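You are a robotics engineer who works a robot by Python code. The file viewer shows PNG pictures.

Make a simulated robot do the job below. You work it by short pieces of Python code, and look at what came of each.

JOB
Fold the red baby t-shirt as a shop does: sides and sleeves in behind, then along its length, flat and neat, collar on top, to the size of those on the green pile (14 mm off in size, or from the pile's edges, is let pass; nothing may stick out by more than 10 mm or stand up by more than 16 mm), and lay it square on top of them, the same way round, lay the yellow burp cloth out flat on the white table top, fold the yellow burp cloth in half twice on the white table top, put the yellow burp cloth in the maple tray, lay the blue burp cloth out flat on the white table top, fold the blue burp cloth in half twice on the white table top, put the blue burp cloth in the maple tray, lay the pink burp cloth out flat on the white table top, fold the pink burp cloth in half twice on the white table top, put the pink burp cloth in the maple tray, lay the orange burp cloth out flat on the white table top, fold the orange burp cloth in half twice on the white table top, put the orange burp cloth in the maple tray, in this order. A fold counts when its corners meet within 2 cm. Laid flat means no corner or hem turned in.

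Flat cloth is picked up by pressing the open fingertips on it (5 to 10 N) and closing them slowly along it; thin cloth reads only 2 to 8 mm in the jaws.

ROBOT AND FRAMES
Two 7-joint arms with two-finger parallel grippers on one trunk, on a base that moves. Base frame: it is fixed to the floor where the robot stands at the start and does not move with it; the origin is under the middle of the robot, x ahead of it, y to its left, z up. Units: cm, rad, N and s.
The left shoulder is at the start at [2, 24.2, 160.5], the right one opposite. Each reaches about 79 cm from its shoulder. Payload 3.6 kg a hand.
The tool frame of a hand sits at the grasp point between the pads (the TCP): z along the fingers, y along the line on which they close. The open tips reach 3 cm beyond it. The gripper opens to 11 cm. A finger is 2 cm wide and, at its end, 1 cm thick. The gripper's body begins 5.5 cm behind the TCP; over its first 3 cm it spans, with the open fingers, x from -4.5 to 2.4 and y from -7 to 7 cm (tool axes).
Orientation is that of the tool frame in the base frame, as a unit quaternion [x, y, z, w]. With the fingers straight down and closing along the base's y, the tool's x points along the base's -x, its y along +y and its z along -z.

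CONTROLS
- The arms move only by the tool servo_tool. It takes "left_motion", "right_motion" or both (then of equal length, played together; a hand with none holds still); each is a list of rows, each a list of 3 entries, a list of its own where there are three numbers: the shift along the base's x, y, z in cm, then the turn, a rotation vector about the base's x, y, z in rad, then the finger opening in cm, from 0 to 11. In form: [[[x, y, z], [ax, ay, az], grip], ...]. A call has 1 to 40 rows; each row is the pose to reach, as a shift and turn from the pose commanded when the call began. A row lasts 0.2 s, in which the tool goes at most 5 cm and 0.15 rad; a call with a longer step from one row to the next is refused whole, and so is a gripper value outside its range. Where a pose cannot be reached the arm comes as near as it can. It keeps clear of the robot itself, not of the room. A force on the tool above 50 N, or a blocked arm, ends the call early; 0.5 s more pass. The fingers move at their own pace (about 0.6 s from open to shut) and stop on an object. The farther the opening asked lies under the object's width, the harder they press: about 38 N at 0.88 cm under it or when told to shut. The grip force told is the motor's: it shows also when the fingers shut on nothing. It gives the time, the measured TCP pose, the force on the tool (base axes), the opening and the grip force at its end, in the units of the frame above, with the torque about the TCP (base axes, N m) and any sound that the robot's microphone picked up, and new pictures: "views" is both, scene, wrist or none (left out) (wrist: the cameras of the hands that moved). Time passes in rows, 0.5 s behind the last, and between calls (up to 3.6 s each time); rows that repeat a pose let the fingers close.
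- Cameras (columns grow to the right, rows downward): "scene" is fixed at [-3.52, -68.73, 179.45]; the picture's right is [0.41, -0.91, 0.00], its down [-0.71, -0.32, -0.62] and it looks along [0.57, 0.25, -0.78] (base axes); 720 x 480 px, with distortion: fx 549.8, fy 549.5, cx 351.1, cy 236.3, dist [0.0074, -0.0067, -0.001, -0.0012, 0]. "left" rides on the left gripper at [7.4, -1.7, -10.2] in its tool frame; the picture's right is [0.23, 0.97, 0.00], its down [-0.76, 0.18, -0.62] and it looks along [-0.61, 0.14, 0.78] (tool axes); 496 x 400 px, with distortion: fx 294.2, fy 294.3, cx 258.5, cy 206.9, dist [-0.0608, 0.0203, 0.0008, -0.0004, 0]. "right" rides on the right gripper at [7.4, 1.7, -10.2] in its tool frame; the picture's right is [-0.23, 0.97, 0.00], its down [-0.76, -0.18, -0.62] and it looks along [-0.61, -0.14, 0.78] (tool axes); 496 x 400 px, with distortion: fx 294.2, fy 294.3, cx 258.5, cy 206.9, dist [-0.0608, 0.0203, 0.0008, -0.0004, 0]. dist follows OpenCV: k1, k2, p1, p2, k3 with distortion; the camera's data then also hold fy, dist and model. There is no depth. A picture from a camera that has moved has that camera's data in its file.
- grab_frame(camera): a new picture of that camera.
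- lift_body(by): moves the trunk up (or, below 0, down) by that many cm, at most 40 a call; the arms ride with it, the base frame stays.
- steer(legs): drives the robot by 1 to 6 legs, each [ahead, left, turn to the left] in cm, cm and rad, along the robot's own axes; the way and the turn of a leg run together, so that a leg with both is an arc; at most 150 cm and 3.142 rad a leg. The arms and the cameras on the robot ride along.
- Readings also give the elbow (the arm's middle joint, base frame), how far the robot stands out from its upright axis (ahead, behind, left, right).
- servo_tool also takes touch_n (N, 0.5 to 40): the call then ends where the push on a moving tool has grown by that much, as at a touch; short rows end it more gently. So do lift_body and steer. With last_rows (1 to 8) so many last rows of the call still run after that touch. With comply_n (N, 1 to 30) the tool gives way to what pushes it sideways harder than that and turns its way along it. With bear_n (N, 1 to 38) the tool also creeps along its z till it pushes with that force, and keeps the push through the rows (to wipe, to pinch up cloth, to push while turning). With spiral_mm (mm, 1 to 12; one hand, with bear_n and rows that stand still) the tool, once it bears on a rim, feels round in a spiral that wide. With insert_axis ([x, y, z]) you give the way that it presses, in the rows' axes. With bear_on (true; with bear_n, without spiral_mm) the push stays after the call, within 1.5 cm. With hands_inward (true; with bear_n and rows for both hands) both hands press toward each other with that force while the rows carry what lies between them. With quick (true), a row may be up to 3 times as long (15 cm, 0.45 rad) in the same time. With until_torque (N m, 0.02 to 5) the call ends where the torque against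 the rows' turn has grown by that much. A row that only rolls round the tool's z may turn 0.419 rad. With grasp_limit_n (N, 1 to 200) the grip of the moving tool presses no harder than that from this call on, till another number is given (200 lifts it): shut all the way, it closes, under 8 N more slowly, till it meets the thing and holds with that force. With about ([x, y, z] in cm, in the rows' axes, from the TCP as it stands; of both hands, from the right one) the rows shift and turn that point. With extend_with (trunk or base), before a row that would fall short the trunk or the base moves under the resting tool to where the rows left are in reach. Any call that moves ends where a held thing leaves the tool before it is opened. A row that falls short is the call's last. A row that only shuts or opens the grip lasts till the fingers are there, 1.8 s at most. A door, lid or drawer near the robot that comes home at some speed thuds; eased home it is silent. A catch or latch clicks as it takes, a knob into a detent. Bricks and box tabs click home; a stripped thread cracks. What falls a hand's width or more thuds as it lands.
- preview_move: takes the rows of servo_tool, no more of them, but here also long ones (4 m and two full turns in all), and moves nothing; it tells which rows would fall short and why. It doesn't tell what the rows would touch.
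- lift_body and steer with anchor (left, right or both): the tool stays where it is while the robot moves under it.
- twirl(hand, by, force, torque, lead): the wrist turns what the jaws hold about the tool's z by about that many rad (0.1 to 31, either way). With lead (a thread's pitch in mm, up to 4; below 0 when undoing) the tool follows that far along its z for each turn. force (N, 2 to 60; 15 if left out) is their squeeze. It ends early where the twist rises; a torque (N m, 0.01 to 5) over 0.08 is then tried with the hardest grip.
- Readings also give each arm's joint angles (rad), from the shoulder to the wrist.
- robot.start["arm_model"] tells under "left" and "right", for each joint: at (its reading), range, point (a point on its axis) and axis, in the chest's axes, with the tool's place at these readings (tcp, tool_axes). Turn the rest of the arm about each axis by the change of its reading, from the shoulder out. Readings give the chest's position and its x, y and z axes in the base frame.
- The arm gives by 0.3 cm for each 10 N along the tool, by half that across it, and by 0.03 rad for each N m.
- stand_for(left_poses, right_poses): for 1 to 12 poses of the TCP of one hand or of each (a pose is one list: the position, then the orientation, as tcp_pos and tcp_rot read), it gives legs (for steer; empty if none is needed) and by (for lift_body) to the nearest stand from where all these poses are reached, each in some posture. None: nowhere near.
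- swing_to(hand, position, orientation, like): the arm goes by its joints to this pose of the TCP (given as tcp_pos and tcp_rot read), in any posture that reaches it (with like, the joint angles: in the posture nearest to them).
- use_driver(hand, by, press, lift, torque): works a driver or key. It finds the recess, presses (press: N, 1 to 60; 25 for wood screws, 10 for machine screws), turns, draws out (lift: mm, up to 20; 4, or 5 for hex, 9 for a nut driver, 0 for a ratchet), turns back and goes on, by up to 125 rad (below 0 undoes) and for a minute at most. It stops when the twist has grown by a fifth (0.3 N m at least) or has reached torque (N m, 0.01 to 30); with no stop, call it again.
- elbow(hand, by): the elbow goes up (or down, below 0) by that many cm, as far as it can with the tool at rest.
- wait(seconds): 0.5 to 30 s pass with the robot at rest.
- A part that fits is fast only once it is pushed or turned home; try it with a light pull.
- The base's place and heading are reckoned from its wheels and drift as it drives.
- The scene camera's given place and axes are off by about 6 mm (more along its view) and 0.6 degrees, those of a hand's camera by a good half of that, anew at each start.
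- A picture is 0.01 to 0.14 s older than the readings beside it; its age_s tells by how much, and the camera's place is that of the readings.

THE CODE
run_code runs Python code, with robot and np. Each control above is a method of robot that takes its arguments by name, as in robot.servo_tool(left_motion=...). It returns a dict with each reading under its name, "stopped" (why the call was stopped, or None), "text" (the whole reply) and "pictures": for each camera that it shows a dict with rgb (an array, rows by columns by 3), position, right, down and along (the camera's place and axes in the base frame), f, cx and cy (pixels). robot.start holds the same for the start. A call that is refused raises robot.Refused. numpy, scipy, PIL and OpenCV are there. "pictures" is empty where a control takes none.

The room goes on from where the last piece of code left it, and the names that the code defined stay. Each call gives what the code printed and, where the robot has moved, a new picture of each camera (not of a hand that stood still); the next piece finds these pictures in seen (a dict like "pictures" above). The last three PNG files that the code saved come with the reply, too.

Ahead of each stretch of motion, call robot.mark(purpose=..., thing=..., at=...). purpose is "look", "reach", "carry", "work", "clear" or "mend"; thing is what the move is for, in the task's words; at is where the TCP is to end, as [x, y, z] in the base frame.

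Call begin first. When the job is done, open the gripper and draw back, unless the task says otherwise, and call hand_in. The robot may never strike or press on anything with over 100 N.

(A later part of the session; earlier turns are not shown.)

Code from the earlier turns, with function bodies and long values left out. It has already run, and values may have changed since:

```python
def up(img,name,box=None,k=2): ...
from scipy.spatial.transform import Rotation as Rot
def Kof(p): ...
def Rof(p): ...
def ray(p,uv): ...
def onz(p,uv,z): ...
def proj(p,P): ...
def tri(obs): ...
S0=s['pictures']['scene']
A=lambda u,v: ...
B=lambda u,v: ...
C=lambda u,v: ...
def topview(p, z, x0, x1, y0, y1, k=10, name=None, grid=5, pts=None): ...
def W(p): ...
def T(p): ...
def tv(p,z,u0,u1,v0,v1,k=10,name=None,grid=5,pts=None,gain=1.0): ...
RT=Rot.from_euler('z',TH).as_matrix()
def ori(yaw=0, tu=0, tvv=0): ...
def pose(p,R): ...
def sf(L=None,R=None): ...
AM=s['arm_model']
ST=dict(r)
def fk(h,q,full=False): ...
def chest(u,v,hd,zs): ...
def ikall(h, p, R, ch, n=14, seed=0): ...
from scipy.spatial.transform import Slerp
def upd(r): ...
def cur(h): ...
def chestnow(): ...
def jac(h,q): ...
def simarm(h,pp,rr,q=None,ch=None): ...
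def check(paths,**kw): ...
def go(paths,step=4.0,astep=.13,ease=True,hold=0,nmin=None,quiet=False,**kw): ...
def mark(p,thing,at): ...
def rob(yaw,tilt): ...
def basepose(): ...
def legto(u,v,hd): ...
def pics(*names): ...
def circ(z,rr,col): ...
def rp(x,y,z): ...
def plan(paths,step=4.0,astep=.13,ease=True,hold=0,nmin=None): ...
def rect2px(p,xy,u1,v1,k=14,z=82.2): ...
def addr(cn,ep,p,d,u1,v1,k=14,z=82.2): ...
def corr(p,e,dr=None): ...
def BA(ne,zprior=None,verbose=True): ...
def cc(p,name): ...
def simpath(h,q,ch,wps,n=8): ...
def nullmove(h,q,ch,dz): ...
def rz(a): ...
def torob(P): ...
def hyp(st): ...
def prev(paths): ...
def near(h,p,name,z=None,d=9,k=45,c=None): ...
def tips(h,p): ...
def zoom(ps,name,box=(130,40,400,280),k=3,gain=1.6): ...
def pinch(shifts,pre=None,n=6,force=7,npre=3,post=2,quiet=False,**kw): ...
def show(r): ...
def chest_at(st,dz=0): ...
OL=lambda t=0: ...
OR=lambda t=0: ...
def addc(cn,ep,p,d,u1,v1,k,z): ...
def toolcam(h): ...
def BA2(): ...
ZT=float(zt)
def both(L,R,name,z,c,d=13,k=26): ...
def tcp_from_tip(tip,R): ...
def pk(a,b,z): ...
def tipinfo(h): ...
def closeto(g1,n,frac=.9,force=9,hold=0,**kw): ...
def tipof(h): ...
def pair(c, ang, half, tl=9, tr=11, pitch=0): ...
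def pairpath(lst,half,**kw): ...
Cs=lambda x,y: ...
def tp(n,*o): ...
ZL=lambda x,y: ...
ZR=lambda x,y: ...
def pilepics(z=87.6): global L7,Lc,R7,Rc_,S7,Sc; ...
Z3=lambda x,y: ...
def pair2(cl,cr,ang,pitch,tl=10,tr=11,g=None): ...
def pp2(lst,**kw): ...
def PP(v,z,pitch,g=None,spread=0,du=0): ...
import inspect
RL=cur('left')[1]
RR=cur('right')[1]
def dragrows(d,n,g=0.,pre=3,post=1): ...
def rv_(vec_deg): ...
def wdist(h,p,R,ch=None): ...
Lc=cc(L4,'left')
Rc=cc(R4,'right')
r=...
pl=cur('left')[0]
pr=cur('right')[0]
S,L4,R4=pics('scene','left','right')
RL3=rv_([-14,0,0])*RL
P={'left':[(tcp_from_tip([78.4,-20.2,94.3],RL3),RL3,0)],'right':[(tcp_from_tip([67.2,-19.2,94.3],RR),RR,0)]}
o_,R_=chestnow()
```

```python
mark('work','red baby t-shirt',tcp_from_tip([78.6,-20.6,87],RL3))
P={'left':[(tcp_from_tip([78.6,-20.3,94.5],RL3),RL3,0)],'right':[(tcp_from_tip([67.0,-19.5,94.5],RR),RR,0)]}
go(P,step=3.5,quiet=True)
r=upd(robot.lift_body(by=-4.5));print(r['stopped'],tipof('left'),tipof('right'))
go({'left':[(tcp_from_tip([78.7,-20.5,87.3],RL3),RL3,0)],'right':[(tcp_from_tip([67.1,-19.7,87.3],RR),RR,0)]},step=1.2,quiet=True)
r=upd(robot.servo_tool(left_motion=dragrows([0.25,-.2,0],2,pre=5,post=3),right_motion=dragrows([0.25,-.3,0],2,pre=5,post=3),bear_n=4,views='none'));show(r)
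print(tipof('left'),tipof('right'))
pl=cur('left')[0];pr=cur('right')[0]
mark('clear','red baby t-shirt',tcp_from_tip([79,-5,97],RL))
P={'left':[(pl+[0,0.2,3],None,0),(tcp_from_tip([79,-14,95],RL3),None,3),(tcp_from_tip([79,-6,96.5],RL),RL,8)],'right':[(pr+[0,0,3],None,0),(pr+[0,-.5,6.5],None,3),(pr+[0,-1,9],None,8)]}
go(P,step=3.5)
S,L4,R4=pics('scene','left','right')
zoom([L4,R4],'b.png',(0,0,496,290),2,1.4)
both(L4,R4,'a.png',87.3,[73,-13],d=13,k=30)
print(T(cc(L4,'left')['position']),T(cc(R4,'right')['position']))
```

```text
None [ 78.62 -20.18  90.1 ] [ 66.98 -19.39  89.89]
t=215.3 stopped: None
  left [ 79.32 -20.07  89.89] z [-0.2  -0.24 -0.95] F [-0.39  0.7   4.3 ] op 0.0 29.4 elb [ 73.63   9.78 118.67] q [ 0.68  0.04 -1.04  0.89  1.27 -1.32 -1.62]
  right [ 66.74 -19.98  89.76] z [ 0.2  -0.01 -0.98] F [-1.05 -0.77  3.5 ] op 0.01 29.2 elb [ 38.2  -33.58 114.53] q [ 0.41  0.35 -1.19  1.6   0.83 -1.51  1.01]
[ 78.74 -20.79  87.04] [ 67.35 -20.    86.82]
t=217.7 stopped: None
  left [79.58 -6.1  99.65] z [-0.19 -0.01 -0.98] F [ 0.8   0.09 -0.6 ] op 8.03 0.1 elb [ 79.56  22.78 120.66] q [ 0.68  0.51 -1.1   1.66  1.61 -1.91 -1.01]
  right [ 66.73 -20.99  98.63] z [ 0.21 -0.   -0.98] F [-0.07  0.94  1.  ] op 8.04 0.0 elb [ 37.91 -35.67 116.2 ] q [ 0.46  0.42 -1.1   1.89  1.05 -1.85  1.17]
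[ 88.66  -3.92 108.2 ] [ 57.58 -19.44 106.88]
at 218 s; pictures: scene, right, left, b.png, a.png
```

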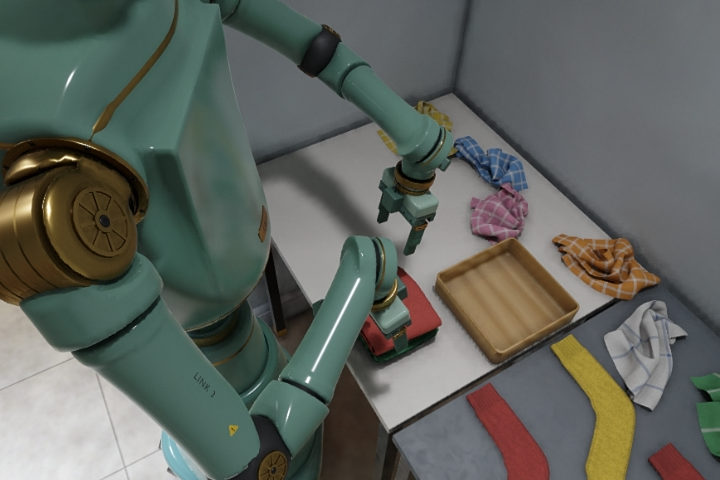

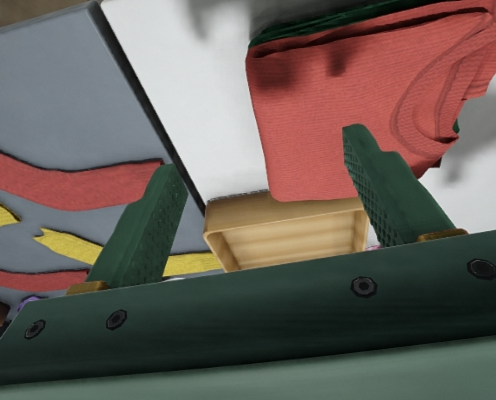

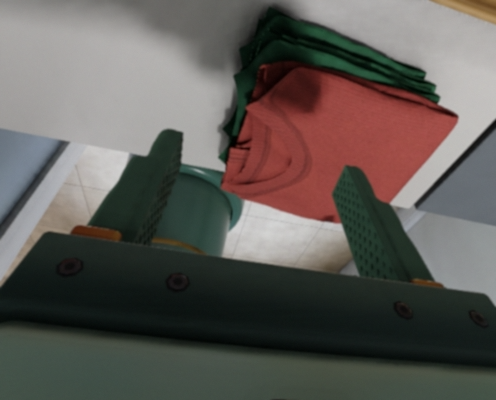

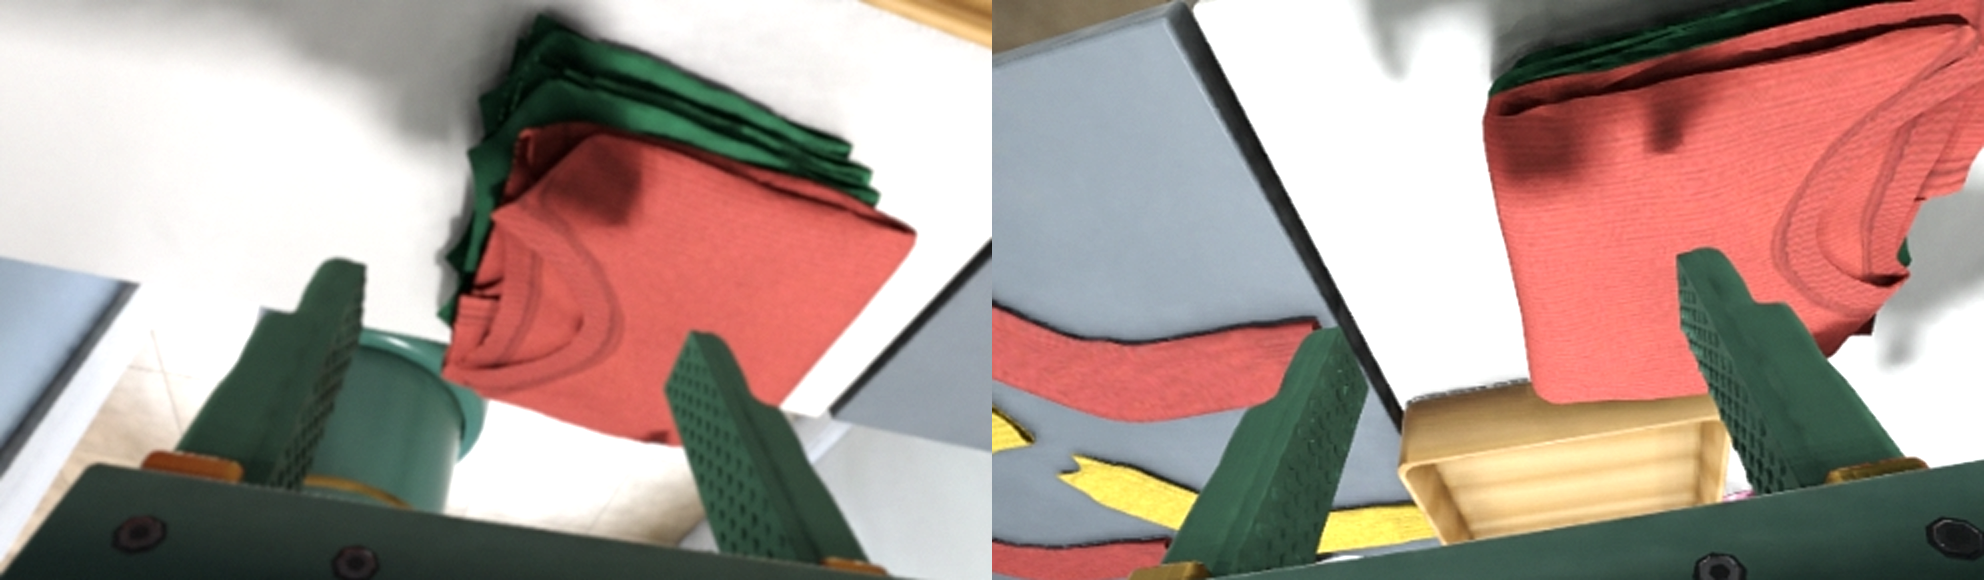

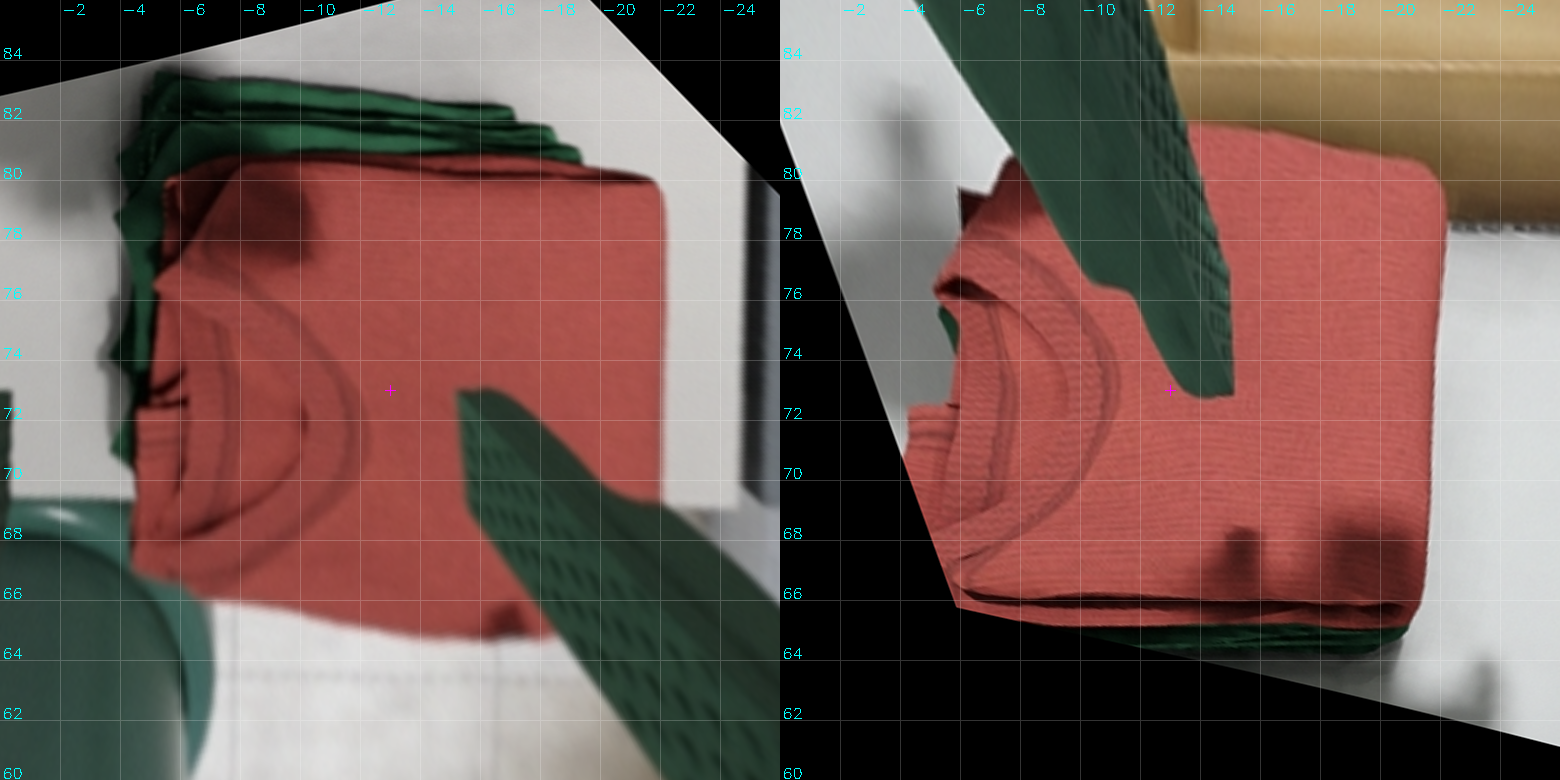

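```python
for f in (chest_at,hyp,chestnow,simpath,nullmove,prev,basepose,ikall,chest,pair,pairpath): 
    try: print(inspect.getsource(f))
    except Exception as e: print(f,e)
print(robot.start['text'])
SS=[robot.grab_frame(camera='scene')['pictures']['scene'] for i in range(4)]
Sm=dict(SS[0]);Sm['rgb']=np.mean([s['rgb'] for s in SS],0).astype(np.uint8)
tv(cc(S0,'scene'),ZT+.5,96,132,-36,44,20,'a.png',grid=5,gain=1.4);
```

```text
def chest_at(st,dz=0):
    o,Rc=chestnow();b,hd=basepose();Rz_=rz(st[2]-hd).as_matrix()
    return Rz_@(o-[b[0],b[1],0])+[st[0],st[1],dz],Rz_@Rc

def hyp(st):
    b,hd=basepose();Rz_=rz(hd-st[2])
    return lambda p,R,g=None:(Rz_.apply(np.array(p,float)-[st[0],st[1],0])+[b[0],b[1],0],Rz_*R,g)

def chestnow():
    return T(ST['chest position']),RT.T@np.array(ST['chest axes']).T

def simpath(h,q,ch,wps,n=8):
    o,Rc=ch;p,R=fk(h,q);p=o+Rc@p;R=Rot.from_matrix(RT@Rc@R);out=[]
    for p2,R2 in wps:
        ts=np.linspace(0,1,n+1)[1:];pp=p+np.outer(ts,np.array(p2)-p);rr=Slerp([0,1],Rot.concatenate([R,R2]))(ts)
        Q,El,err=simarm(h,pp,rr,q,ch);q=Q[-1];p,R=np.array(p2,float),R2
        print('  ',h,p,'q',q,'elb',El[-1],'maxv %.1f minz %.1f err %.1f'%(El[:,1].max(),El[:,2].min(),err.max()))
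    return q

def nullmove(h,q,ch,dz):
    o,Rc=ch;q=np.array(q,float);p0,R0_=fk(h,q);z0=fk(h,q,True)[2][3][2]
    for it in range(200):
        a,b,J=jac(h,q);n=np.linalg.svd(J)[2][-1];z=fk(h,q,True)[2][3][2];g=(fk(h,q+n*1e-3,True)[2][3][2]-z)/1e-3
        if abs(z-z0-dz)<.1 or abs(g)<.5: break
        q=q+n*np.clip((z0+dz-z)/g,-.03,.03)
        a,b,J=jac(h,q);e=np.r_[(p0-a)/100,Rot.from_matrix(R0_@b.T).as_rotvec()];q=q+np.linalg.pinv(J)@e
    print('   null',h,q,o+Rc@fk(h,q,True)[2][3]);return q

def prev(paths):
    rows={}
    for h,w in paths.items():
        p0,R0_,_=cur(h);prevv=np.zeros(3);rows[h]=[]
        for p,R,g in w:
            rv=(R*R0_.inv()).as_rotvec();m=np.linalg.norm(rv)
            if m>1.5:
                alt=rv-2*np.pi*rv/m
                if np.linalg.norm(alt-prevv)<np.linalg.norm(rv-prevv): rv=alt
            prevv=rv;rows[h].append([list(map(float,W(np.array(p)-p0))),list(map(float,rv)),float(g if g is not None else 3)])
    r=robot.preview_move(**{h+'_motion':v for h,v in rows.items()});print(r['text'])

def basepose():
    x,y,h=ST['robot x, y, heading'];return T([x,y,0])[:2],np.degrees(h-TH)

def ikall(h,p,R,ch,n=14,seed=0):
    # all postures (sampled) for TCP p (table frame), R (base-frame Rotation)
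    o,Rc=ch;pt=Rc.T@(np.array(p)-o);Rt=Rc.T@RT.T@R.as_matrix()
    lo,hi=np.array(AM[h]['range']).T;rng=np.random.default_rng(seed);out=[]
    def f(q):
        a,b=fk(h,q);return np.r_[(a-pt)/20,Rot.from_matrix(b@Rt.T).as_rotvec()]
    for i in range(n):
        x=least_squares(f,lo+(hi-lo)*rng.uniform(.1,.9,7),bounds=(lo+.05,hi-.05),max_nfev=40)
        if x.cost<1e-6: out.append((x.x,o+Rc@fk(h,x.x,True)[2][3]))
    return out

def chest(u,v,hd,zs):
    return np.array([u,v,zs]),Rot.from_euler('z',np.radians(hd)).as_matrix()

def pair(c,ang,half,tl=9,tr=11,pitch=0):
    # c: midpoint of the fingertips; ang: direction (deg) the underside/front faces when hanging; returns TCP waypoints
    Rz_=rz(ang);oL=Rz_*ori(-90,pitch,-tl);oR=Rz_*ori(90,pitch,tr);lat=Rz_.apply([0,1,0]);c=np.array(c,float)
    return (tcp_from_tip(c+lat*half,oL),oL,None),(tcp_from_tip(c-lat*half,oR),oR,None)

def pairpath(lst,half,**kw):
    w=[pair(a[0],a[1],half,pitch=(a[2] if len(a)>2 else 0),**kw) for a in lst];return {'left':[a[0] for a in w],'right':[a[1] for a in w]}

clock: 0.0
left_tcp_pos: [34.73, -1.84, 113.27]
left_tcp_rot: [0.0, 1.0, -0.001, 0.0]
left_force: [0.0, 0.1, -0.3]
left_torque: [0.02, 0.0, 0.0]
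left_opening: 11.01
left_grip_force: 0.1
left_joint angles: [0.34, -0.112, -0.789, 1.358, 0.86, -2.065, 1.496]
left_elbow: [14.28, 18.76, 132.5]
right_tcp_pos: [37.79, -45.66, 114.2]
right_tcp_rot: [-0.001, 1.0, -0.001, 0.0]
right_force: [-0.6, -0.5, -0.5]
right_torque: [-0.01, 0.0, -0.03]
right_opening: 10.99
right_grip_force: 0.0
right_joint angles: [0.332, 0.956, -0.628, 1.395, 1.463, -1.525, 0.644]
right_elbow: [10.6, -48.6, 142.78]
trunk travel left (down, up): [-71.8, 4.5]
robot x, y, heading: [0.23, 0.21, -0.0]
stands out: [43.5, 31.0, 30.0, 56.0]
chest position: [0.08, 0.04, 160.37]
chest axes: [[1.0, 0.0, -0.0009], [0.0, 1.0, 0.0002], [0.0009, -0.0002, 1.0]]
at 218 s; pictures: a.png
```

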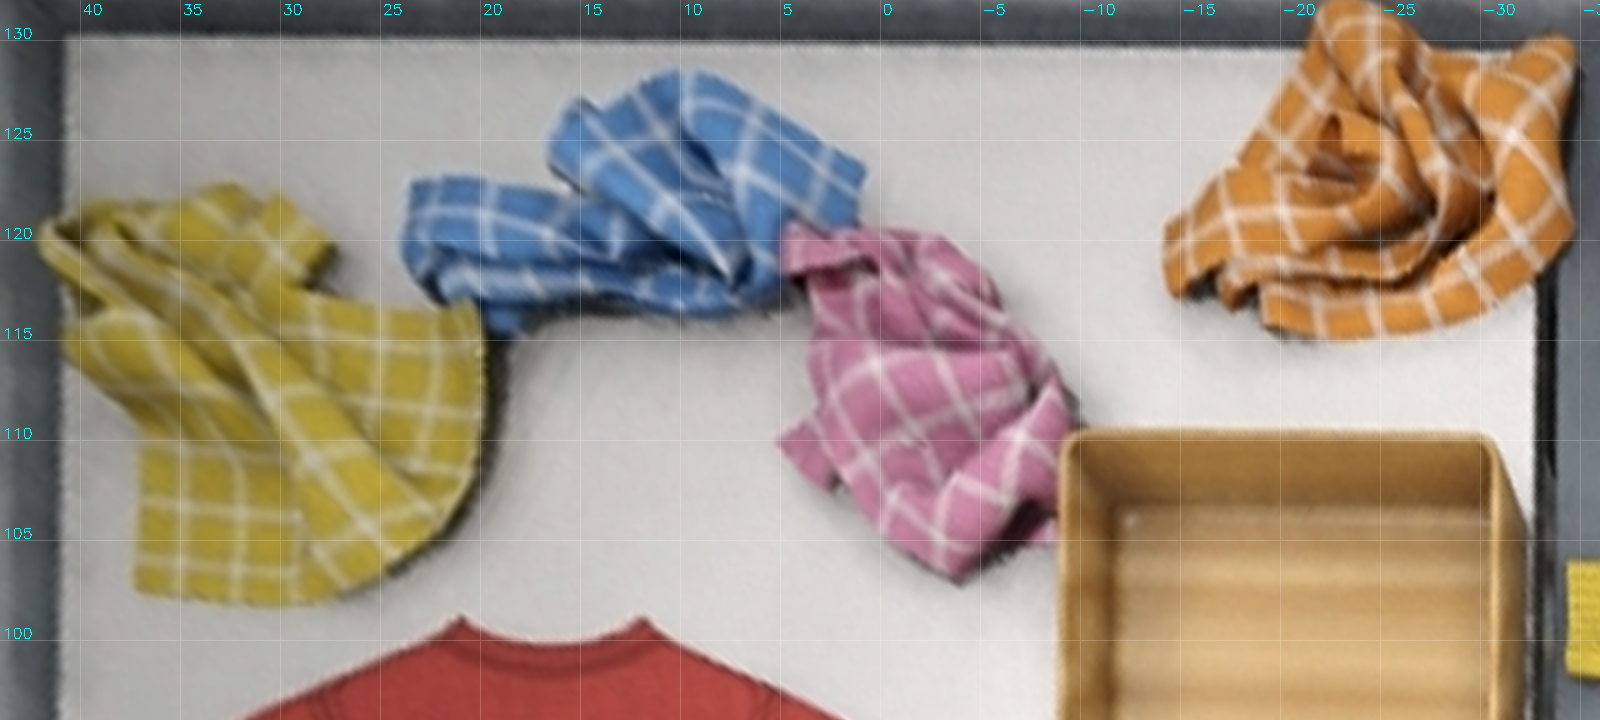

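```python
def H(xaz,lean=0,leanaz=None,roll=0):
    # tool with its x (camera side) toward azimuth xaz (deg, table frame); fingers lean by `lean` deg toward azimuth leanaz (default xaz)
    R=ori(xaz-180,0,0);a=np.radians(xaz if leanaz is None else leanaz)
    return rv_([lean*np.sin(a),-lean*np.cos(a),0])*R
Rt=H(45,20);print(T(Rt.apply([1,0,0])),T(Rt.apply([0,1,0])),T(Rt.apply([0,0,1])))
print(chestnow())
RA=H(45,20)
pr=cur('right')[0]
P={'left':[(tcp_from_tip([88,12,101],H(25,15)),H(25,15),6),(tcp_from_tip([100,32,98],RA),RA,6)],'right':[(pr+[1,-1,5],None,6),(pr+[2,-2,9],None,6)]}
check(P)
o_,R_=chestnow()
for dz in (0,-6,-10): print(wdist('left',tcp_from_tip([104,35.5,80],RA),RA,(o_+[0,0,dz],R_)))
```

```text
[0.66 0.66 0.34] [ 0.71 -0.71  0.  ] [ 0.24  0.24 -0.94]
(array([ 42.58,   1.8 , 142.18]), array([[ 0.85,  0.52,  0.02],
       [-0.52,  0.85, -0.01],
       [-0.02,  0.  ,  1.  ]]))
13 rows: every row is in reach
  left q_end [ 0.41  1.33 -0.96  1.66  1.24 -1.32 -0.92] elbow end [ 76.98  43.95 133.73] max v 44.0 min z 120.8 err 0.0
  right q_end [ 0.62  0.43 -1.03  2.02  1.4  -2.16  1.37] elbow end [ 41.38 -38.22 118.79] max v -35.9 min z 116.1 err 0.0
59.52506580925384
55.509604641750784
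53.04122333375994
at 218 s; pictures: scene
```

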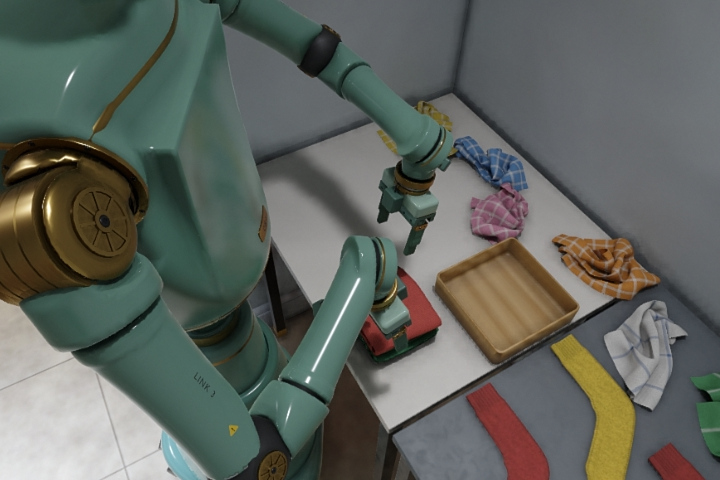

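```python
ch=chestnow();q=np.array(ST['left_joint angles'])
for dz in (-3,-5,-6.5):
    print('dz',dz);q1=nullmove('left',q,ch,dz)
    q2=simpath('left',q1,ch,[(tcp_from_tip([88,12,99],H(25,15)),H(25,15)),(tcp_from_tip([100,32,95],RA),RA)])
    ch2=(ch[0]+[0,0,-7],ch[1])
    q3=simpath('left',q2,ch2,[(tcp_from_tip([104,35.5,80],RA),RA),(tcp_from_tip([90,30,86],RA),RA)])
```

```text
dz -3
   null left [ 0.53  0.42 -0.88  1.66  1.57 -2.11 -1.01] [ 76.26  22.13 117.53]
   left [ 87.3   11.67 101.9 ] q [ 0.27  0.91 -0.75  2.06  1.22 -1.99 -0.67] elb [ 75.39  37.47 122.6 ] maxv 37.5 minz 117.8 err 0.0
   left [99.27 31.27 97.82] q [ 0.11  1.16 -0.57  1.58  1.14 -1.4  -1.01] elb [ 74.78  43.28 128.59] maxv 43.3 minz 123.7 err 0.0
   left [103.27  34.77  82.82] q [ 0.26  0.93 -0.61  1.05  1.01 -1.12 -1.4 ] elb [ 75.58  38.03 116.26] maxv 42.8 minz 116.3 err 0.0
   left [89.27 29.27 88.82] q [-0.13  1.21 -0.59  1.89  0.97 -1.42 -0.66] elb [ 72.38  45.55 122.52] maxv 45.6 minz 117.0 err 0.0
dz -5
   null left [ 0.44  0.34 -0.73  1.66  1.53 -2.26 -1.01] [ 73.51  21.18 115.59]
   left [ 87.3   11.67 101.9 ] q [ 0.13  0.78 -0.53  2.06  1.19 -2.11 -0.75] elb [ 72.18  36.5  119.34] maxv 36.5 minz 115.7 err 0.0
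   left [99.27 31.27 97.82] q [-0.03  1.02 -0.27  1.58  1.08 -1.53 -1.1 ] elb [ 72.33  42.57 124.95] maxv 42.6 minz 120.4 err 0.0
   left [103.27  34.77  82.82] q [ 0.19  0.84 -0.37  1.05  0.92 -1.2  -1.48] elb [ 74.1   37.2  114.26] maxv 42.1 minz 114.3 err 0.0
   left [89.27 29.27 88.82] q [-0.32  1.03 -0.25  1.89  0.94 -1.56 -0.81] elb [ 68.19  45.38 118.42] maxv 45.4 minz 114.6 err 0.0
dz -6.5
   null left [ 0.36  0.24 -0.58  1.66  1.49 -2.4  -1.03] [ 70.75  19.82 114.1 ]
   left [ 87.3   11.67 101.9 ] q [ 0.04  0.63 -0.36  2.06  1.13 -2.22 -0.85] elb [ 68.88  34.67 116.42] maxv 34.7 minz 114.0 err 0.0
   left [99.27 31.27 97.82] q [-0.07  0.87 -0.08  1.58  1.   -1.65 -1.2 ] elb [ 70.21  40.97 121.62] maxv 41.0 minz 117.3 err 0.0
   left [103.27  34.77  82.82] q [ 0.16  0.76 -0.2   1.05  0.84 -1.26 -1.54] elb [ 73.09  36.22 112.79] maxv 40.6 minz 112.8 err 0.0
   left [89.27 29.27 88.82] q [-0.37  0.82 -0.05  1.89  0.89 -1.68 -0.97] elb [ 64.22  43.67 114.35] maxv 43.7 minz 112.8 err 0.0
at 218 s; pictures: none, as the robot has not moved
```

```python
def CH(u,v,hd,z):
    b=np.interp(z,[100,127.5,142,147],[.2,.08,.02,0]);fw=np.interp(z,[100,127.5,142,147],[6.5,2.7,.8,0])
    Rz_=rz(hd).as_matrix();return np.array([u,v,z])+Rz_@[fw,0,0],Rz_@Rot.from_euler('y',b).as_matrix()
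def TP(tip,R,g=None): return (tcp_from_tip(tip,R),R,g)
st=(44,7,6);hy=hyp(st)
RA=H(45,25)
chA=CH(*st,142.2);chB=CH(*st,124)
ch=chestnow();q=np.array(ST['left_joint angles'])
for dz in (0,-3,-6):
    print('dz',dz);q1=nullmove('left',q,ch,dz) if dz else q
    a=hy(*TP([98,30,112],RA))
    q2=simpath('left',q1,ch,[a[:2]])
    q3=simpath('left',q2,chB,[TP([98,30,94],RA)[:2],TP([104,35.5,80],RA)[:2],TP([85,31,86],RA)[:2],TP([92,31,116],H(45,35,0))[:2],TP([70,30,82],H(45,0))[:2]])
```

```text
dz 0
   left [ 97.55 -12.36 114.72] q [ 1.09  0.37 -1.14  1.45  1.38 -2.15 -0.85] elb [ 84.53  14.91 128.88] maxv 21.9 minz 121.5 err 0.0
   left [97.1  29.1  96.72] q [ 1.13  0.4  -1.13  1.57  1.44 -2.25 -0.74] elb [ 71.65  44.17 109.86] maxv 44.2 minz 108.7 err 0.0
   left [103.1   34.6   82.72] q [ 1.06  0.27 -1.19  0.93  0.99 -1.51 -1.31] elb [ 71.73  40.11 107.2 ] maxv 44.0 minz 107.2 err 0.0
   left [84.1  30.1  88.72] q [ 0.82  0.61 -1.19  2.01  1.31 -2.29 -0.49] elb [ 63.61  49.24 104.32] maxv 49.2 minz 104.3 err 0.0
   left [ 90.28  31.   118.46] q [ 1.35  0.71 -0.82  2.13  1.95 -2.39 -0.48] elb [ 68.97  52.72 117.96] maxv 52.8 minz 105.7 err 0.0
   left [70. 30. 85.] q [ 0.47  0.84 -1.01  2.27  1.44 -2.05 -0.61] elb [ 54.02  54.13 103.36] maxv 55.1 minz 103.4 err 0.0
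dz -3
   null left [ 0.53  0.42 -0.88  1.66  1.57 -2.11 -1.01] [ 76.26  22.13 117.53]
   left [ 97.55 -12.36 114.72] q [ 0.97  0.31 -0.93  1.45  1.28 -2.27 -0.9 ] elb [ 82.61  14.   125.84] maxv 21.3 minz 118.4 err 0.0
   left [97.1  29.1  96.72] q [ 1.    0.32 -0.91  1.57  1.34 -2.39 -0.79] elb [ 70.48  41.93 106.41] maxv 41.9 minz 105.7 err 0.0
   left [103.1   34.6   82.72] q [ 1.    0.25 -1.04  0.93  0.9  -1.55 -1.36] elb [ 71.1   39.36 105.94] maxv 42.0 minz 105.7 err 0.0
   left [84.1  30.1  88.72] q [ 0.64  0.53 -0.96  2.01  1.24 -2.42 -0.58] elb [ 60.98  46.9  100.58] maxv 46.9 minz 100.6 err 0.0
   left [ 90.28  31.   118.46] q [ 1.24  0.61 -0.67  2.13  2.04 -2.64 -0.36] elb [ 69.87  50.58 114.94] maxv 50.6 minz 101.4 err 0.0
   left [70. 30. 85.] q [ 0.18  0.65 -0.65  2.27  1.47 -2.36 -0.66] elb [49.3  49.38 98.16] maxv 52.7 minz 98.2 err 0.0
dz -6
   null left [ 0.39  0.28 -0.64  1.66  1.51 -2.35 -1.02] [ 71.79  20.38 114.61]
   left [ 97.55 -12.36 114.72] q [ 0.86  0.21 -0.73  1.45  1.14 -2.36 -0.99] elb [ 80.12  12.47 123.11] maxv 19.5 minz 115.4 err 0.0
   left [97.1  29.1  96.72] q [ 0.86  0.2  -0.69  1.57  1.19 -2.51 -0.89] elb [ 69.13  38.42 103.18] maxv 38.5 minz 103.0 err 0.0
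   left [103.1   34.6   82.72] q [ 0.95  0.21 -0.91  0.93  0.81 -1.58 -1.4 ] elb [ 70.57  38.51 104.9 ] maxv 40.1 minz 103.4 err 0.0
   left [84.1  30.1  88.72] q [ 0.47  0.4  -0.75  2.01  1.12 -2.51 -0.73] elb [58.3  43.33 97.25] maxv 43.6 minz 97.2 err 0.0
   left [ 90.28  31.   118.46] q [ 1.2   0.56 -0.61  2.13  2.13 -2.79 -0.28] elb [ 70.24  49.45 113.67] maxv 49.4 minz 97.3 err 0.4
   left [70. 30. 85.] q [ 0.02  0.41 -0.42  2.27  1.48 -2.65 -0.72] elb [45.84 42.88 94.6 ] maxv 51.5 minz 94.6 err 0.0
at 218 s; pictures: none, as the robot has not moved
```

```python
def swivels(h,pose,ch,q0=None,n=60,dq=.06):
    # postures along the self-motion for a pose
    q=np.array(q0 if q0 is not None else ([.6,.2,-.6,1.4,1.0,-1.6,-1.0] if h=='left' else [.6,.2,-.8,1.4,1.0,-1.6,1.0]),float)
    o,Rc=ch;p,R=fk(h,q);p=o+Rc@p;R=Rot.from_matrix(RT@Rc@R);ts=np.linspace(0,1,13)[1:]
    Q,El,err=simarm(h,p+np.outer(ts,pose[0]-p),Slerp([0,1],Rot.concatenate([R,pose[1]]))(ts),q,ch);q=Q[-1]
    if err[-1]>.1: return []
    lo,hi=np.array(AM[h]['range']).T;p0,R0_=fk(h,q);out=[q]
    for sg in (1,-1):
        qq=q.copy();nprev=None;lst=[]
        for it in range(n//2):
            a,b,J=jac(h,qq);nv=np.linalg.svd(J)[2][-1]
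            if nprev is None: nv=nv*sg*np.sign(nv[2])
            elif nv@nprev<0: nv=-nv
            nprev=nv;qq=qq+nv*dq*2
            for k in range(2):
                a,b,J=jac(h,qq);e=np.r_[(p0-a)/100,Rot.from_matrix(R0_@b.T).as_rotvec()];qq=qq+np.linalg.pinv(J)@e
            if (qq<lo+.08).any() or (qq>hi-.12).any(): break
            lst.append(qq.copy())
        out=out+lst if sg==1 else lst[::-1]+out
    return out
def elb(h,q,ch): return ch[0]+ch[1]@fk(h,q,True)[2][3]
def runpath(h,q,ch,wps,n=6):
    o,Rc=ch;p,R=fk(h,q);p=o+Rc@p;R=Rot.from_matrix(RT@Rc@R);out=[]
    for w in wps:
        p2,R2=w[:2];ts=np.linspace(0,1,n+1)[1:]
        Q,El,err=simarm(h,p+np.outer(ts,np.array(p2)-p),Slerp([0,1],Rot.concatenate([R,R2]))(ts),q,ch);q=Q[-1];p,R=np.array(p2,float),R2
        out.append((q,El[-1],El[:,1].max(),err.max(),Q[:,3].min()))
    return out
def bestswivel(h,ch,wps,verbose=True,every=3):
    res=[]
    for q in swivels(h,wps[0],ch)[::every]:
        e=elb(h,q,ch);sh=ch[0]+ch[1]@np.array(AM[h]['point'][1])
        if e[2]>sh[2]: continue
        o=runpath(h,q,ch,wps[1:]);res.append((max([e[1]]+[a[2] for a in o]),max(a[3] for a in o),q,e,o))
    res=[r for r in res if r[1]<.2 and r[2][1]>-.15]
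    if not res: print('   none');return
    r=min(res,key=lambda r:r[0])
    print('   maxv %.1f q0'%r[0],r[2].round(2),'elb0',r[3].round(0),'v:',[round(a[2]) for a in r[4]],'q4min %.2f'%min([r[2][3]]+[a[4] for a in r[4]]),'q2min %.2f'%min(a[0][1] for a in r[4]),'q6min %.2f'%min(a[0][5] for a in r[4]))
    return r
import time;t0=time.time()
cyc=[TP([104,35.5,80],H(45,35,25)),TP([88,31,86],H(45,35,25)),TP([95,29,116],H(45,60,10)),TP([69,29,81],H(45,25,35)),TP([85,29,95],H(45,35,20)),TP([100,29,81],H(45,35,20))]
for st in [(44,5,0),(44,2,0),(44,5,12),(44,2,12),(44,5,22)]:
    for z in (126,134):
        print(st,z);bestswivel('left',CH(*st,z),cyc)
print(time.time()-t0)
```

```text
(44, 5, 0) 126
   none
(44, 5, 0) 134
   maxv 29.5 q0 [ 0.56  0.01  0.02  0.82 -0.1  -0.91 -1.97] elb0 [ 65.  30. 108.] v: [29, 23, 23, 22, 26] q4min 0.82 q2min -0.32 q6min -1.74
(44, 2, 0) 126
   none
(44, 2, 0) 134
   maxv 28.0 q0 [ 0.56  0.05  0.06  0.8  -0.05 -0.88 -2.05] elb0 [ 66.  28. 108.] v: [27, 22, 20, 20, 24] q4min 0.80 q2min -0.27 q6min -1.78
(44, 5, 12) 126
   maxv 31.8 q0 [ 0.7  -0.04 -0.32  0.93  0.14 -1.19 -1.86] elb0 [ 64.  32. 102.] v: [31, 26, 27, 26, 29] q4min 0.93 q2min -0.34 q6min -2.09
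(44, 5, 12) 134
   none
(44, 2, 12) 126
   maxv 30.2 q0 [ 0.71  0.   -0.29  0.92  0.18 -1.16 -1.93] elb0 [ 64.  30. 102.] v: [30, 25, 25, 24, 28] q4min 0.92 q2min -0.29 q6min -2.10
(44, 2, 12) 134
   none
(44, 5, 22) 126
   maxv 49.7 q0 [ 1.22 -0.15 -1.93  0.39  1.24 -0.75 -1.53] elb0 [ 67.  33. 112.] v: [46, 49, 50, 48, 47] q4min 0.39 q2min -0.03 q6min -1.63
(44, 5, 22) 134
   none
14.865337133407593
at 218 s; pictures: none, as the robot has not moved
```

```python
st=(44,5,0);hy=hyp(st);ch=chestnow()
RA=H(45,35,30)
aL=hy(*TP([96,28,103],RA,5))
RB=H(-45,35,10)
aR=hy(*TP([84,-8,106],H(0,40),7))
print(aL[0],aR[0])
qL=runpath('left',np.array(ST['left_joint angles']),ch,[aL]);print(qL)
qR=runpath('right',np.array(ST['right_joint angles']),ch,[(cur('right')[0]+[2,0,6],cur('right')[1]),aR]);print(qR)
for dz in (-8,-11,-13):
    q1=nullmove('left',qL[-1][0],ch,dz)
    o=runpath('left',q1,CH(*st,134),[TP([96,28,95],RA)]+cyc)
    print(elb('left',q1,CH(*st,134)),[(round(a[2]),round(a[0][1],2),round(a[3],1)) for a in o])
```

```text
[ 96.59  -5.09 105.46] [ 67.67 -28.61 108.3 ]
[(array([ 0.77,  0.58, -1.13,  1.69,  0.88, -1.84, -0.8 ]), array([ 81.48,  23.76, 122.86]), np.float64(23.945891775044696), np.float64(1.7678886758602905e-10), np.float64(1.6859704218177585))]
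[(array([ 0.56,  0.38, -1.06,  1.96,  1.27, -2.08,  1.32]), array([ 41.03, -36.34, 117.29]), np.float64(-35.94263925478078), np.float64(1.3907785055488077e-12), np.float64(1.9052145140224945)), (array([ 1.04,  0.67, -1.73,  2.21,  0.79, -1.82, -0.89]), array([ 41.49, -45.97, 128.07]), np.float64(-37.49333064925138), np.float64(1.545504672493461e-09), np.float64(1.9612137159271141))]
   null left [ 0.41  0.28 -0.54  1.69  0.52 -1.91 -1.25] [ 72.44  20.2  114.98]
[ 60.72  36.3  106.26] [(36, np.float64(0.27), np.float64(0.0)), (38, np.float64(0.29), np.float64(0.0)), (42, np.float64(0.49), np.float64(0.0)), (43, np.float64(0.43), np.float64(0.0)), (44, np.float64(0.54), np.float64(0.0)), (44, np.float64(0.46), np.float64(0.0)), (42, np.float64(0.3), np.float64(0.0))]
   null left [ 0.29 -0.03 -0.2   1.69  0.19 -1.79 -1.65] [ 65.49  14.26 112.89]
[ 57.83  27.6  104.28] [(28, np.float64(-0.04), np.float64(0.0)), (33, np.float64(0.15), np.float64(0.0)), (34, np.float64(0.15), np.float64(0.0)), (33, np.float64(0.03), np.float64(0.0)), (34, np.float64(0.17), np.float64(0.0)), (33, np.float64(0.05), np.float64(0.0)), (32, np.float64(0.11), np.float64(0.0))]
   null left [ 0.29 -0.03 -0.2   1.69  0.19 -1.79 -1.65] [ 65.49  14.26 112.89]
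[ 57.83  27.6  104.28] [(28, np.float64(-0.04), np.float64(0.0)), (33, np.float64(0.15), np.float64(0.0)), (34, np.float64(0.15), np.float64(0.0)), (33, np.float64(0.03), np.float64(0.0)), (34, np.float64(0.17), np.float64(0.0)), (33, np.float64(0.05), np.float64(0.0)), (32, np.float64(0.11), np.float64(0.0))]
at 218 s; pictures: none, as the robot has not moved
```

```python
st=(43.5,4,0);hy=hyp(st)
aL=hy(*TP([97,29,103],RA,5));aR=hy(*TP([82,-12,108],H(0,40),7))
mark('reach','yellow burp cloth',tcp_from_tip([97,29,95],RA))
P={'left':[(cur('left')[0]+[5,0,3],None,7),aL],'right':[(cur('right')[0]+[1,-1,5],None,7),aR]}
check(P)
go(P,quiet=True)
r=upd(robot.elbow(hand='left',by=-11));show(r)
```

```text
24 rows: every row is in reach
  left q_end [ 0.77  0.6  -1.09  1.64  0.86 -1.77 -0.89] elbow end [ 81.64  24.27 123.14] max v 24.3 min z 121.0 err 0.0
  right q_end [ 0.97  0.8  -1.63  2.34  0.8  -1.85 -0.95] elbow end [ 37.45 -47.25 128.25] max v -36.1 min z 116.3 err 0.0
t=224.3 stopped: None
  left [ 98.79  -4.13 105.18] z [ 0.57 -0.01 -0.82] F [ 0.3 -0.4 -0.5] op 5.03 0.1 elb [ 67.61  15.66 113.5 ] q [ 0.34  0.04 -0.2   1.63  0.26 -1.77 -1.64]
  right [ 64.73 -30.44 110.44] z [ 0.55 -0.33 -0.76] F [0.42 0.44 0.  ] op 6.97 0.0 elb [ 37.36 -47.48 128.48] q [ 0.99  0.8  -1.64  2.34  0.8  -1.85 -0.95]
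at 224 s; pictures: scene, right, left
```

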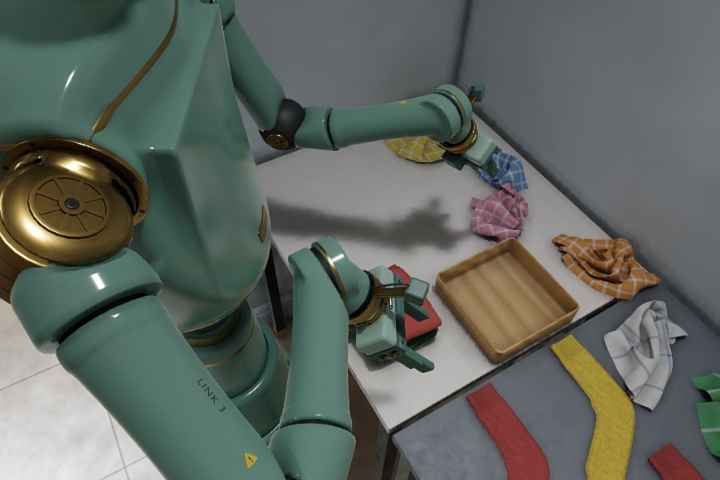

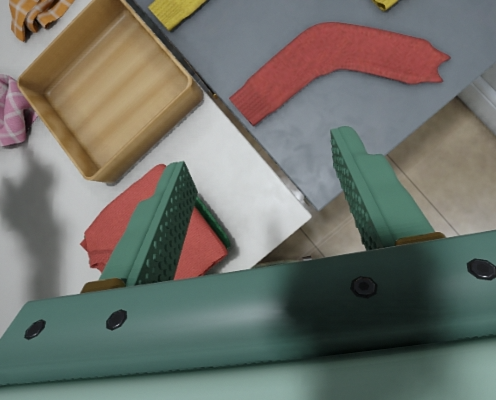

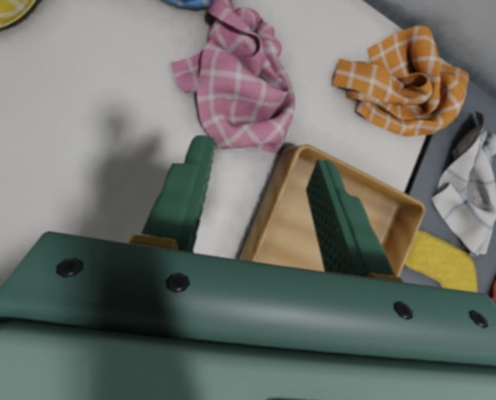

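```python
VIEW_PO=seen['left']
r=upd(robot.steer(legs=[legto(*st)]));print(r['stopped'],basepose())
r=upd(robot.lift_body(by=-8));show(r);print(chestnow())
S,L,R=pics('scene','left','right')
tv(cc(L,'left'),ZT+.3,92,128,8,46,28,'a.png',grid=2,gain=1.3);
```

```text
None (array([43.58,  4.  ]), np.float64(0.6401378043235518))
t=228.1 stopped: None
  left [95.04 28.92 97.27] z [ 0.49  0.29 -0.82] F [0.22 0.04 0.4 ] op 5.03 0.1 elb [ 59.19  31.81 105.65] q [ 0.36  0.14 -0.31  1.67  0.37 -1.83 -1.5 ]
  right [ 80.25 -11.56 102.55] z [ 0.65  0.01 -0.76] F [ 0.16 -0.38  0.3 ] op 6.97 0.0 elb [ 63.61 -40.38 116.51] q [ 0.76  0.79 -1.4   2.37  0.76 -1.92 -1.07]
(array([ 44.89,   3.81, 134.16]), array([[ 1.  , -0.01,  0.04],
       [ 0.01,  1.  ,  0.  ],
       [-0.04,  0.  ,  1.  ]]))
at 228 s; pictures: scene, right, left, a.png
```

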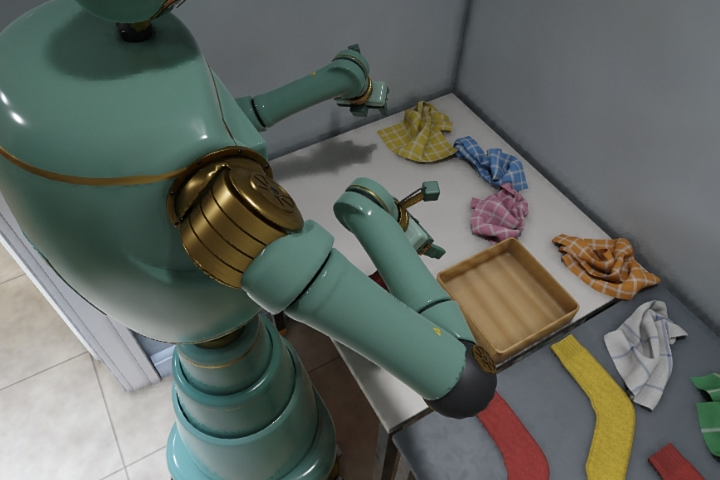

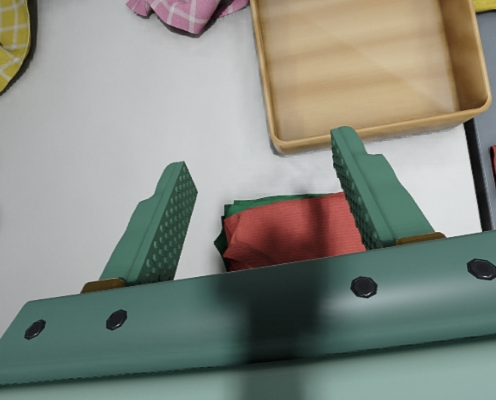

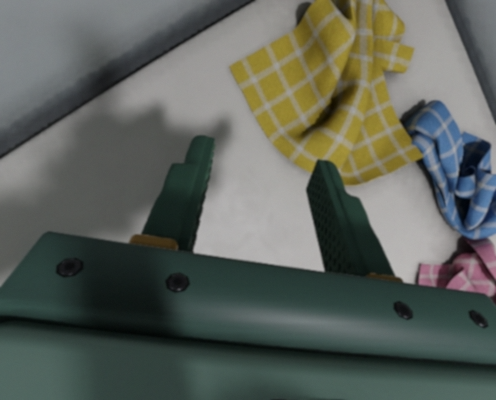

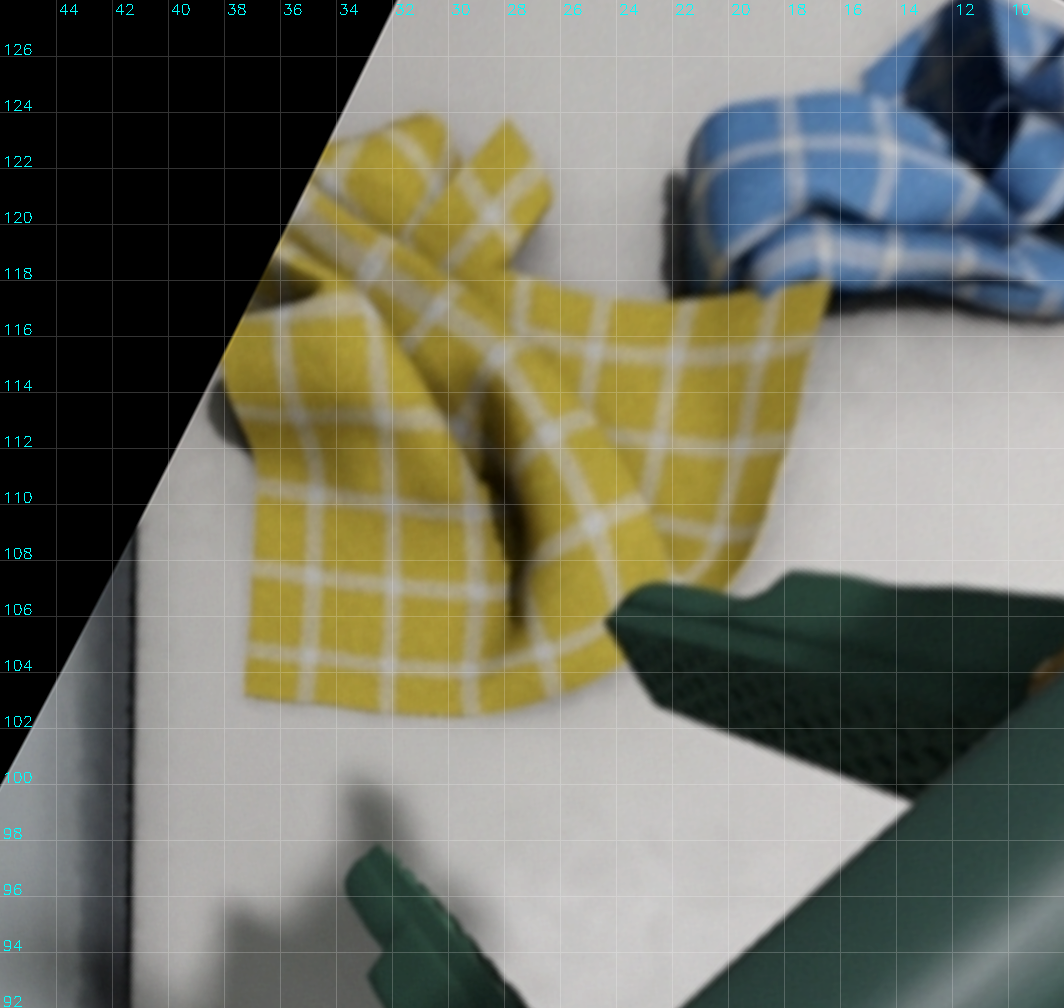

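```python
def cornerpose(c,inaz,xaz,lean,d=2.5,z=None,fw=.2):
    # fingertip pose for a pinch d cm inside corner c along azimuth inaz; the tool leans about its jaw axis
    R=H(xaz,lean);a=np.radians(inaz);b=np.radians(xaz);t=np.radians(lean)
    sg=np.sign(lean)
    p=np.array(c[:2],float)+d*np.array([np.cos(a),np.sin(a)])+sg*(np.cos(t)-fw)*np.array([np.cos(b),np.sin(b)])*min(1,abs(lean)/8)
    return np.r_[p,(ZT+.15 if z is None else z)+abs(np.sin(t))],R
tipA,RA=cornerpose([103.1,37.3],-49,39,32)
mark('reach','yellow burp cloth',tcp_from_tip(tipA,RA))
r=upd(robot.lift_body(by=-5));print(chestnow(),wdist('left',tcp_from_tip(tipA,RA),RA))
P={'left':[TP(tipA+[-1.2,-1,3.2],RA,3.0)]}
check({'left':P['left']+[TP(tipA,RA,3)]})
go(P,step=3)
S,L,R=pics('scene','left','right')
near('left',L,'a.png',z=ZT+.15,c=[104,35],d=7,k=50);
```

```text
(array([ 45.92,   3.93, 129.11]), array([[ 1.  , -0.01,  0.07],
       [ 0.01,  1.  ,  0.  ],
       [-0.07,  0.  ,  1.  ]])) 56.94650884377726
6 rows: every row is in reach
  left q_end [ 0.75  0.23 -0.58  0.86  0.39 -1.3  -1.69] elbow end [ 68.73  34.02 106.6 ] max v 35.3 min z 101.2 err 0.0
t=231.1 stopped: None
  left [102.76  33.83  86.23] z [ 0.41  0.34 -0.85] F [ 0.32 -0.26 -0.4 ] op 3.02 0.0 elb [ 67.26  34.92 105.4 ] q [ 0.68  0.26 -0.52  1.1   0.44 -1.51 -1.64]
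  right [ 80.17 -11.47  97.36] z [ 0.64  0.01 -0.77] F [-0.62  0.16 -0.4 ] op 6.97 0.1 elb [ 62.03 -40.07 108.94] q [ 0.63  0.77 -1.25  2.4   0.73 -1.97 -1.15]
at 231 s; pictures: scene, right, left, a.png
```

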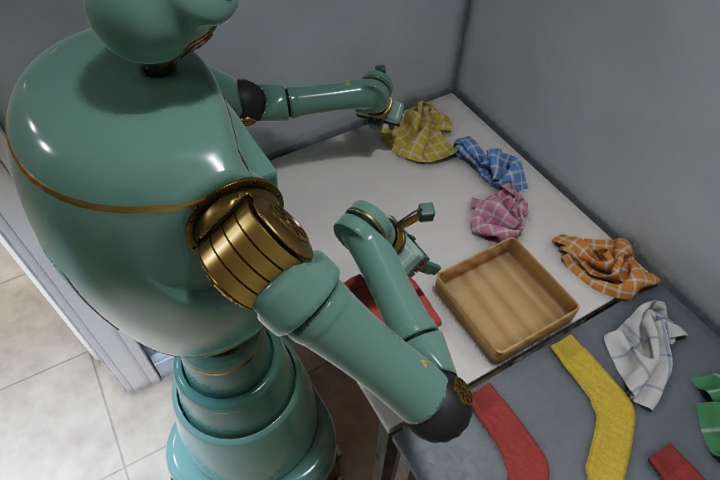

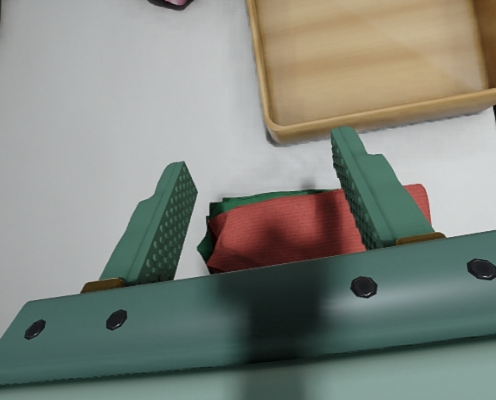

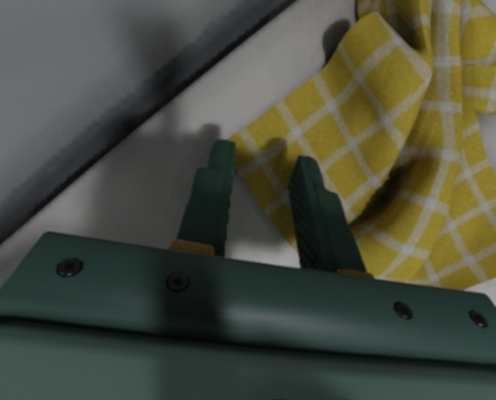

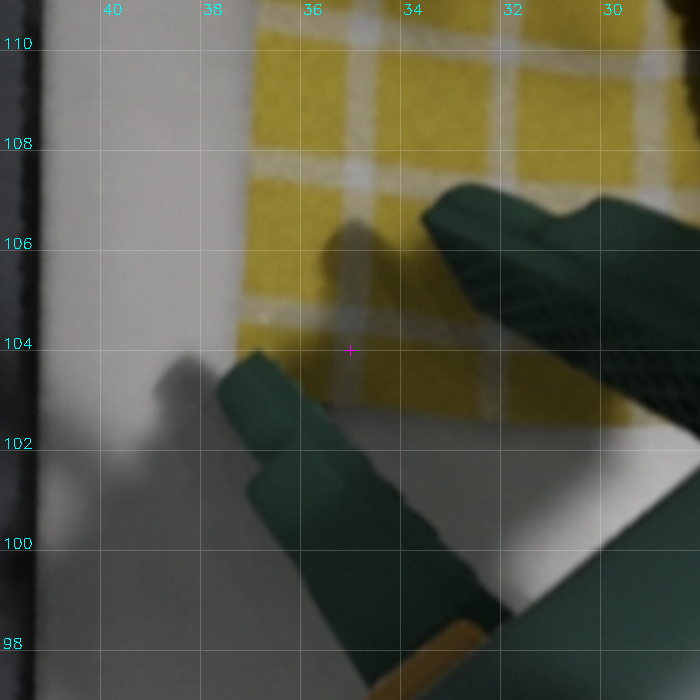

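```python
go({'left':[TP(tipA+[-.1,-.1,.15],RA,3.0)]},step=1.5,quiet=True);tipinfo('left')
r=pinch({'left':[0,0,0]},n=6,force=7,npre=3,post=1);tipinfo('left')
S,L,R=pics('scene','left','right')
zoom([L],'b.png',(130,40,400,280),3,1.8)
```

```text
left pad low edges [[107.1, 35.01, 81.18], [105.79, 33.94, 80.12], [105.2, 37.35, 81.17], [103.89, 36.28, 80.11]]
t=235.8 stopped: None
  left [104.46  34.75  83.25] z [ 0.42  0.34 -0.84] F [-0.51 -1.5   8.8 ] op 0.2 38.0 elb [ 69.2   33.62 107.02] q [ 0.76  0.23 -0.58  0.84  0.38 -1.27 -1.69]
  right [ 80.09 -11.53  97.46] z [ 0.65  0.01 -0.76] F [ 1.17 -0.75  0.4 ] op 6.97 0.0 elb [ 62.03 -40.07 108.94] q [ 0.63  0.77 -1.25  2.4   0.73 -1.97 -1.15]
left pad low edges [[106.43, 36.21, 81.26], [105.13, 35.14, 80.18], [106.31, 36.37, 81.26], [105.0, 35.3, 80.18]]
at 236 s; pictures: scene, left, b.png
```

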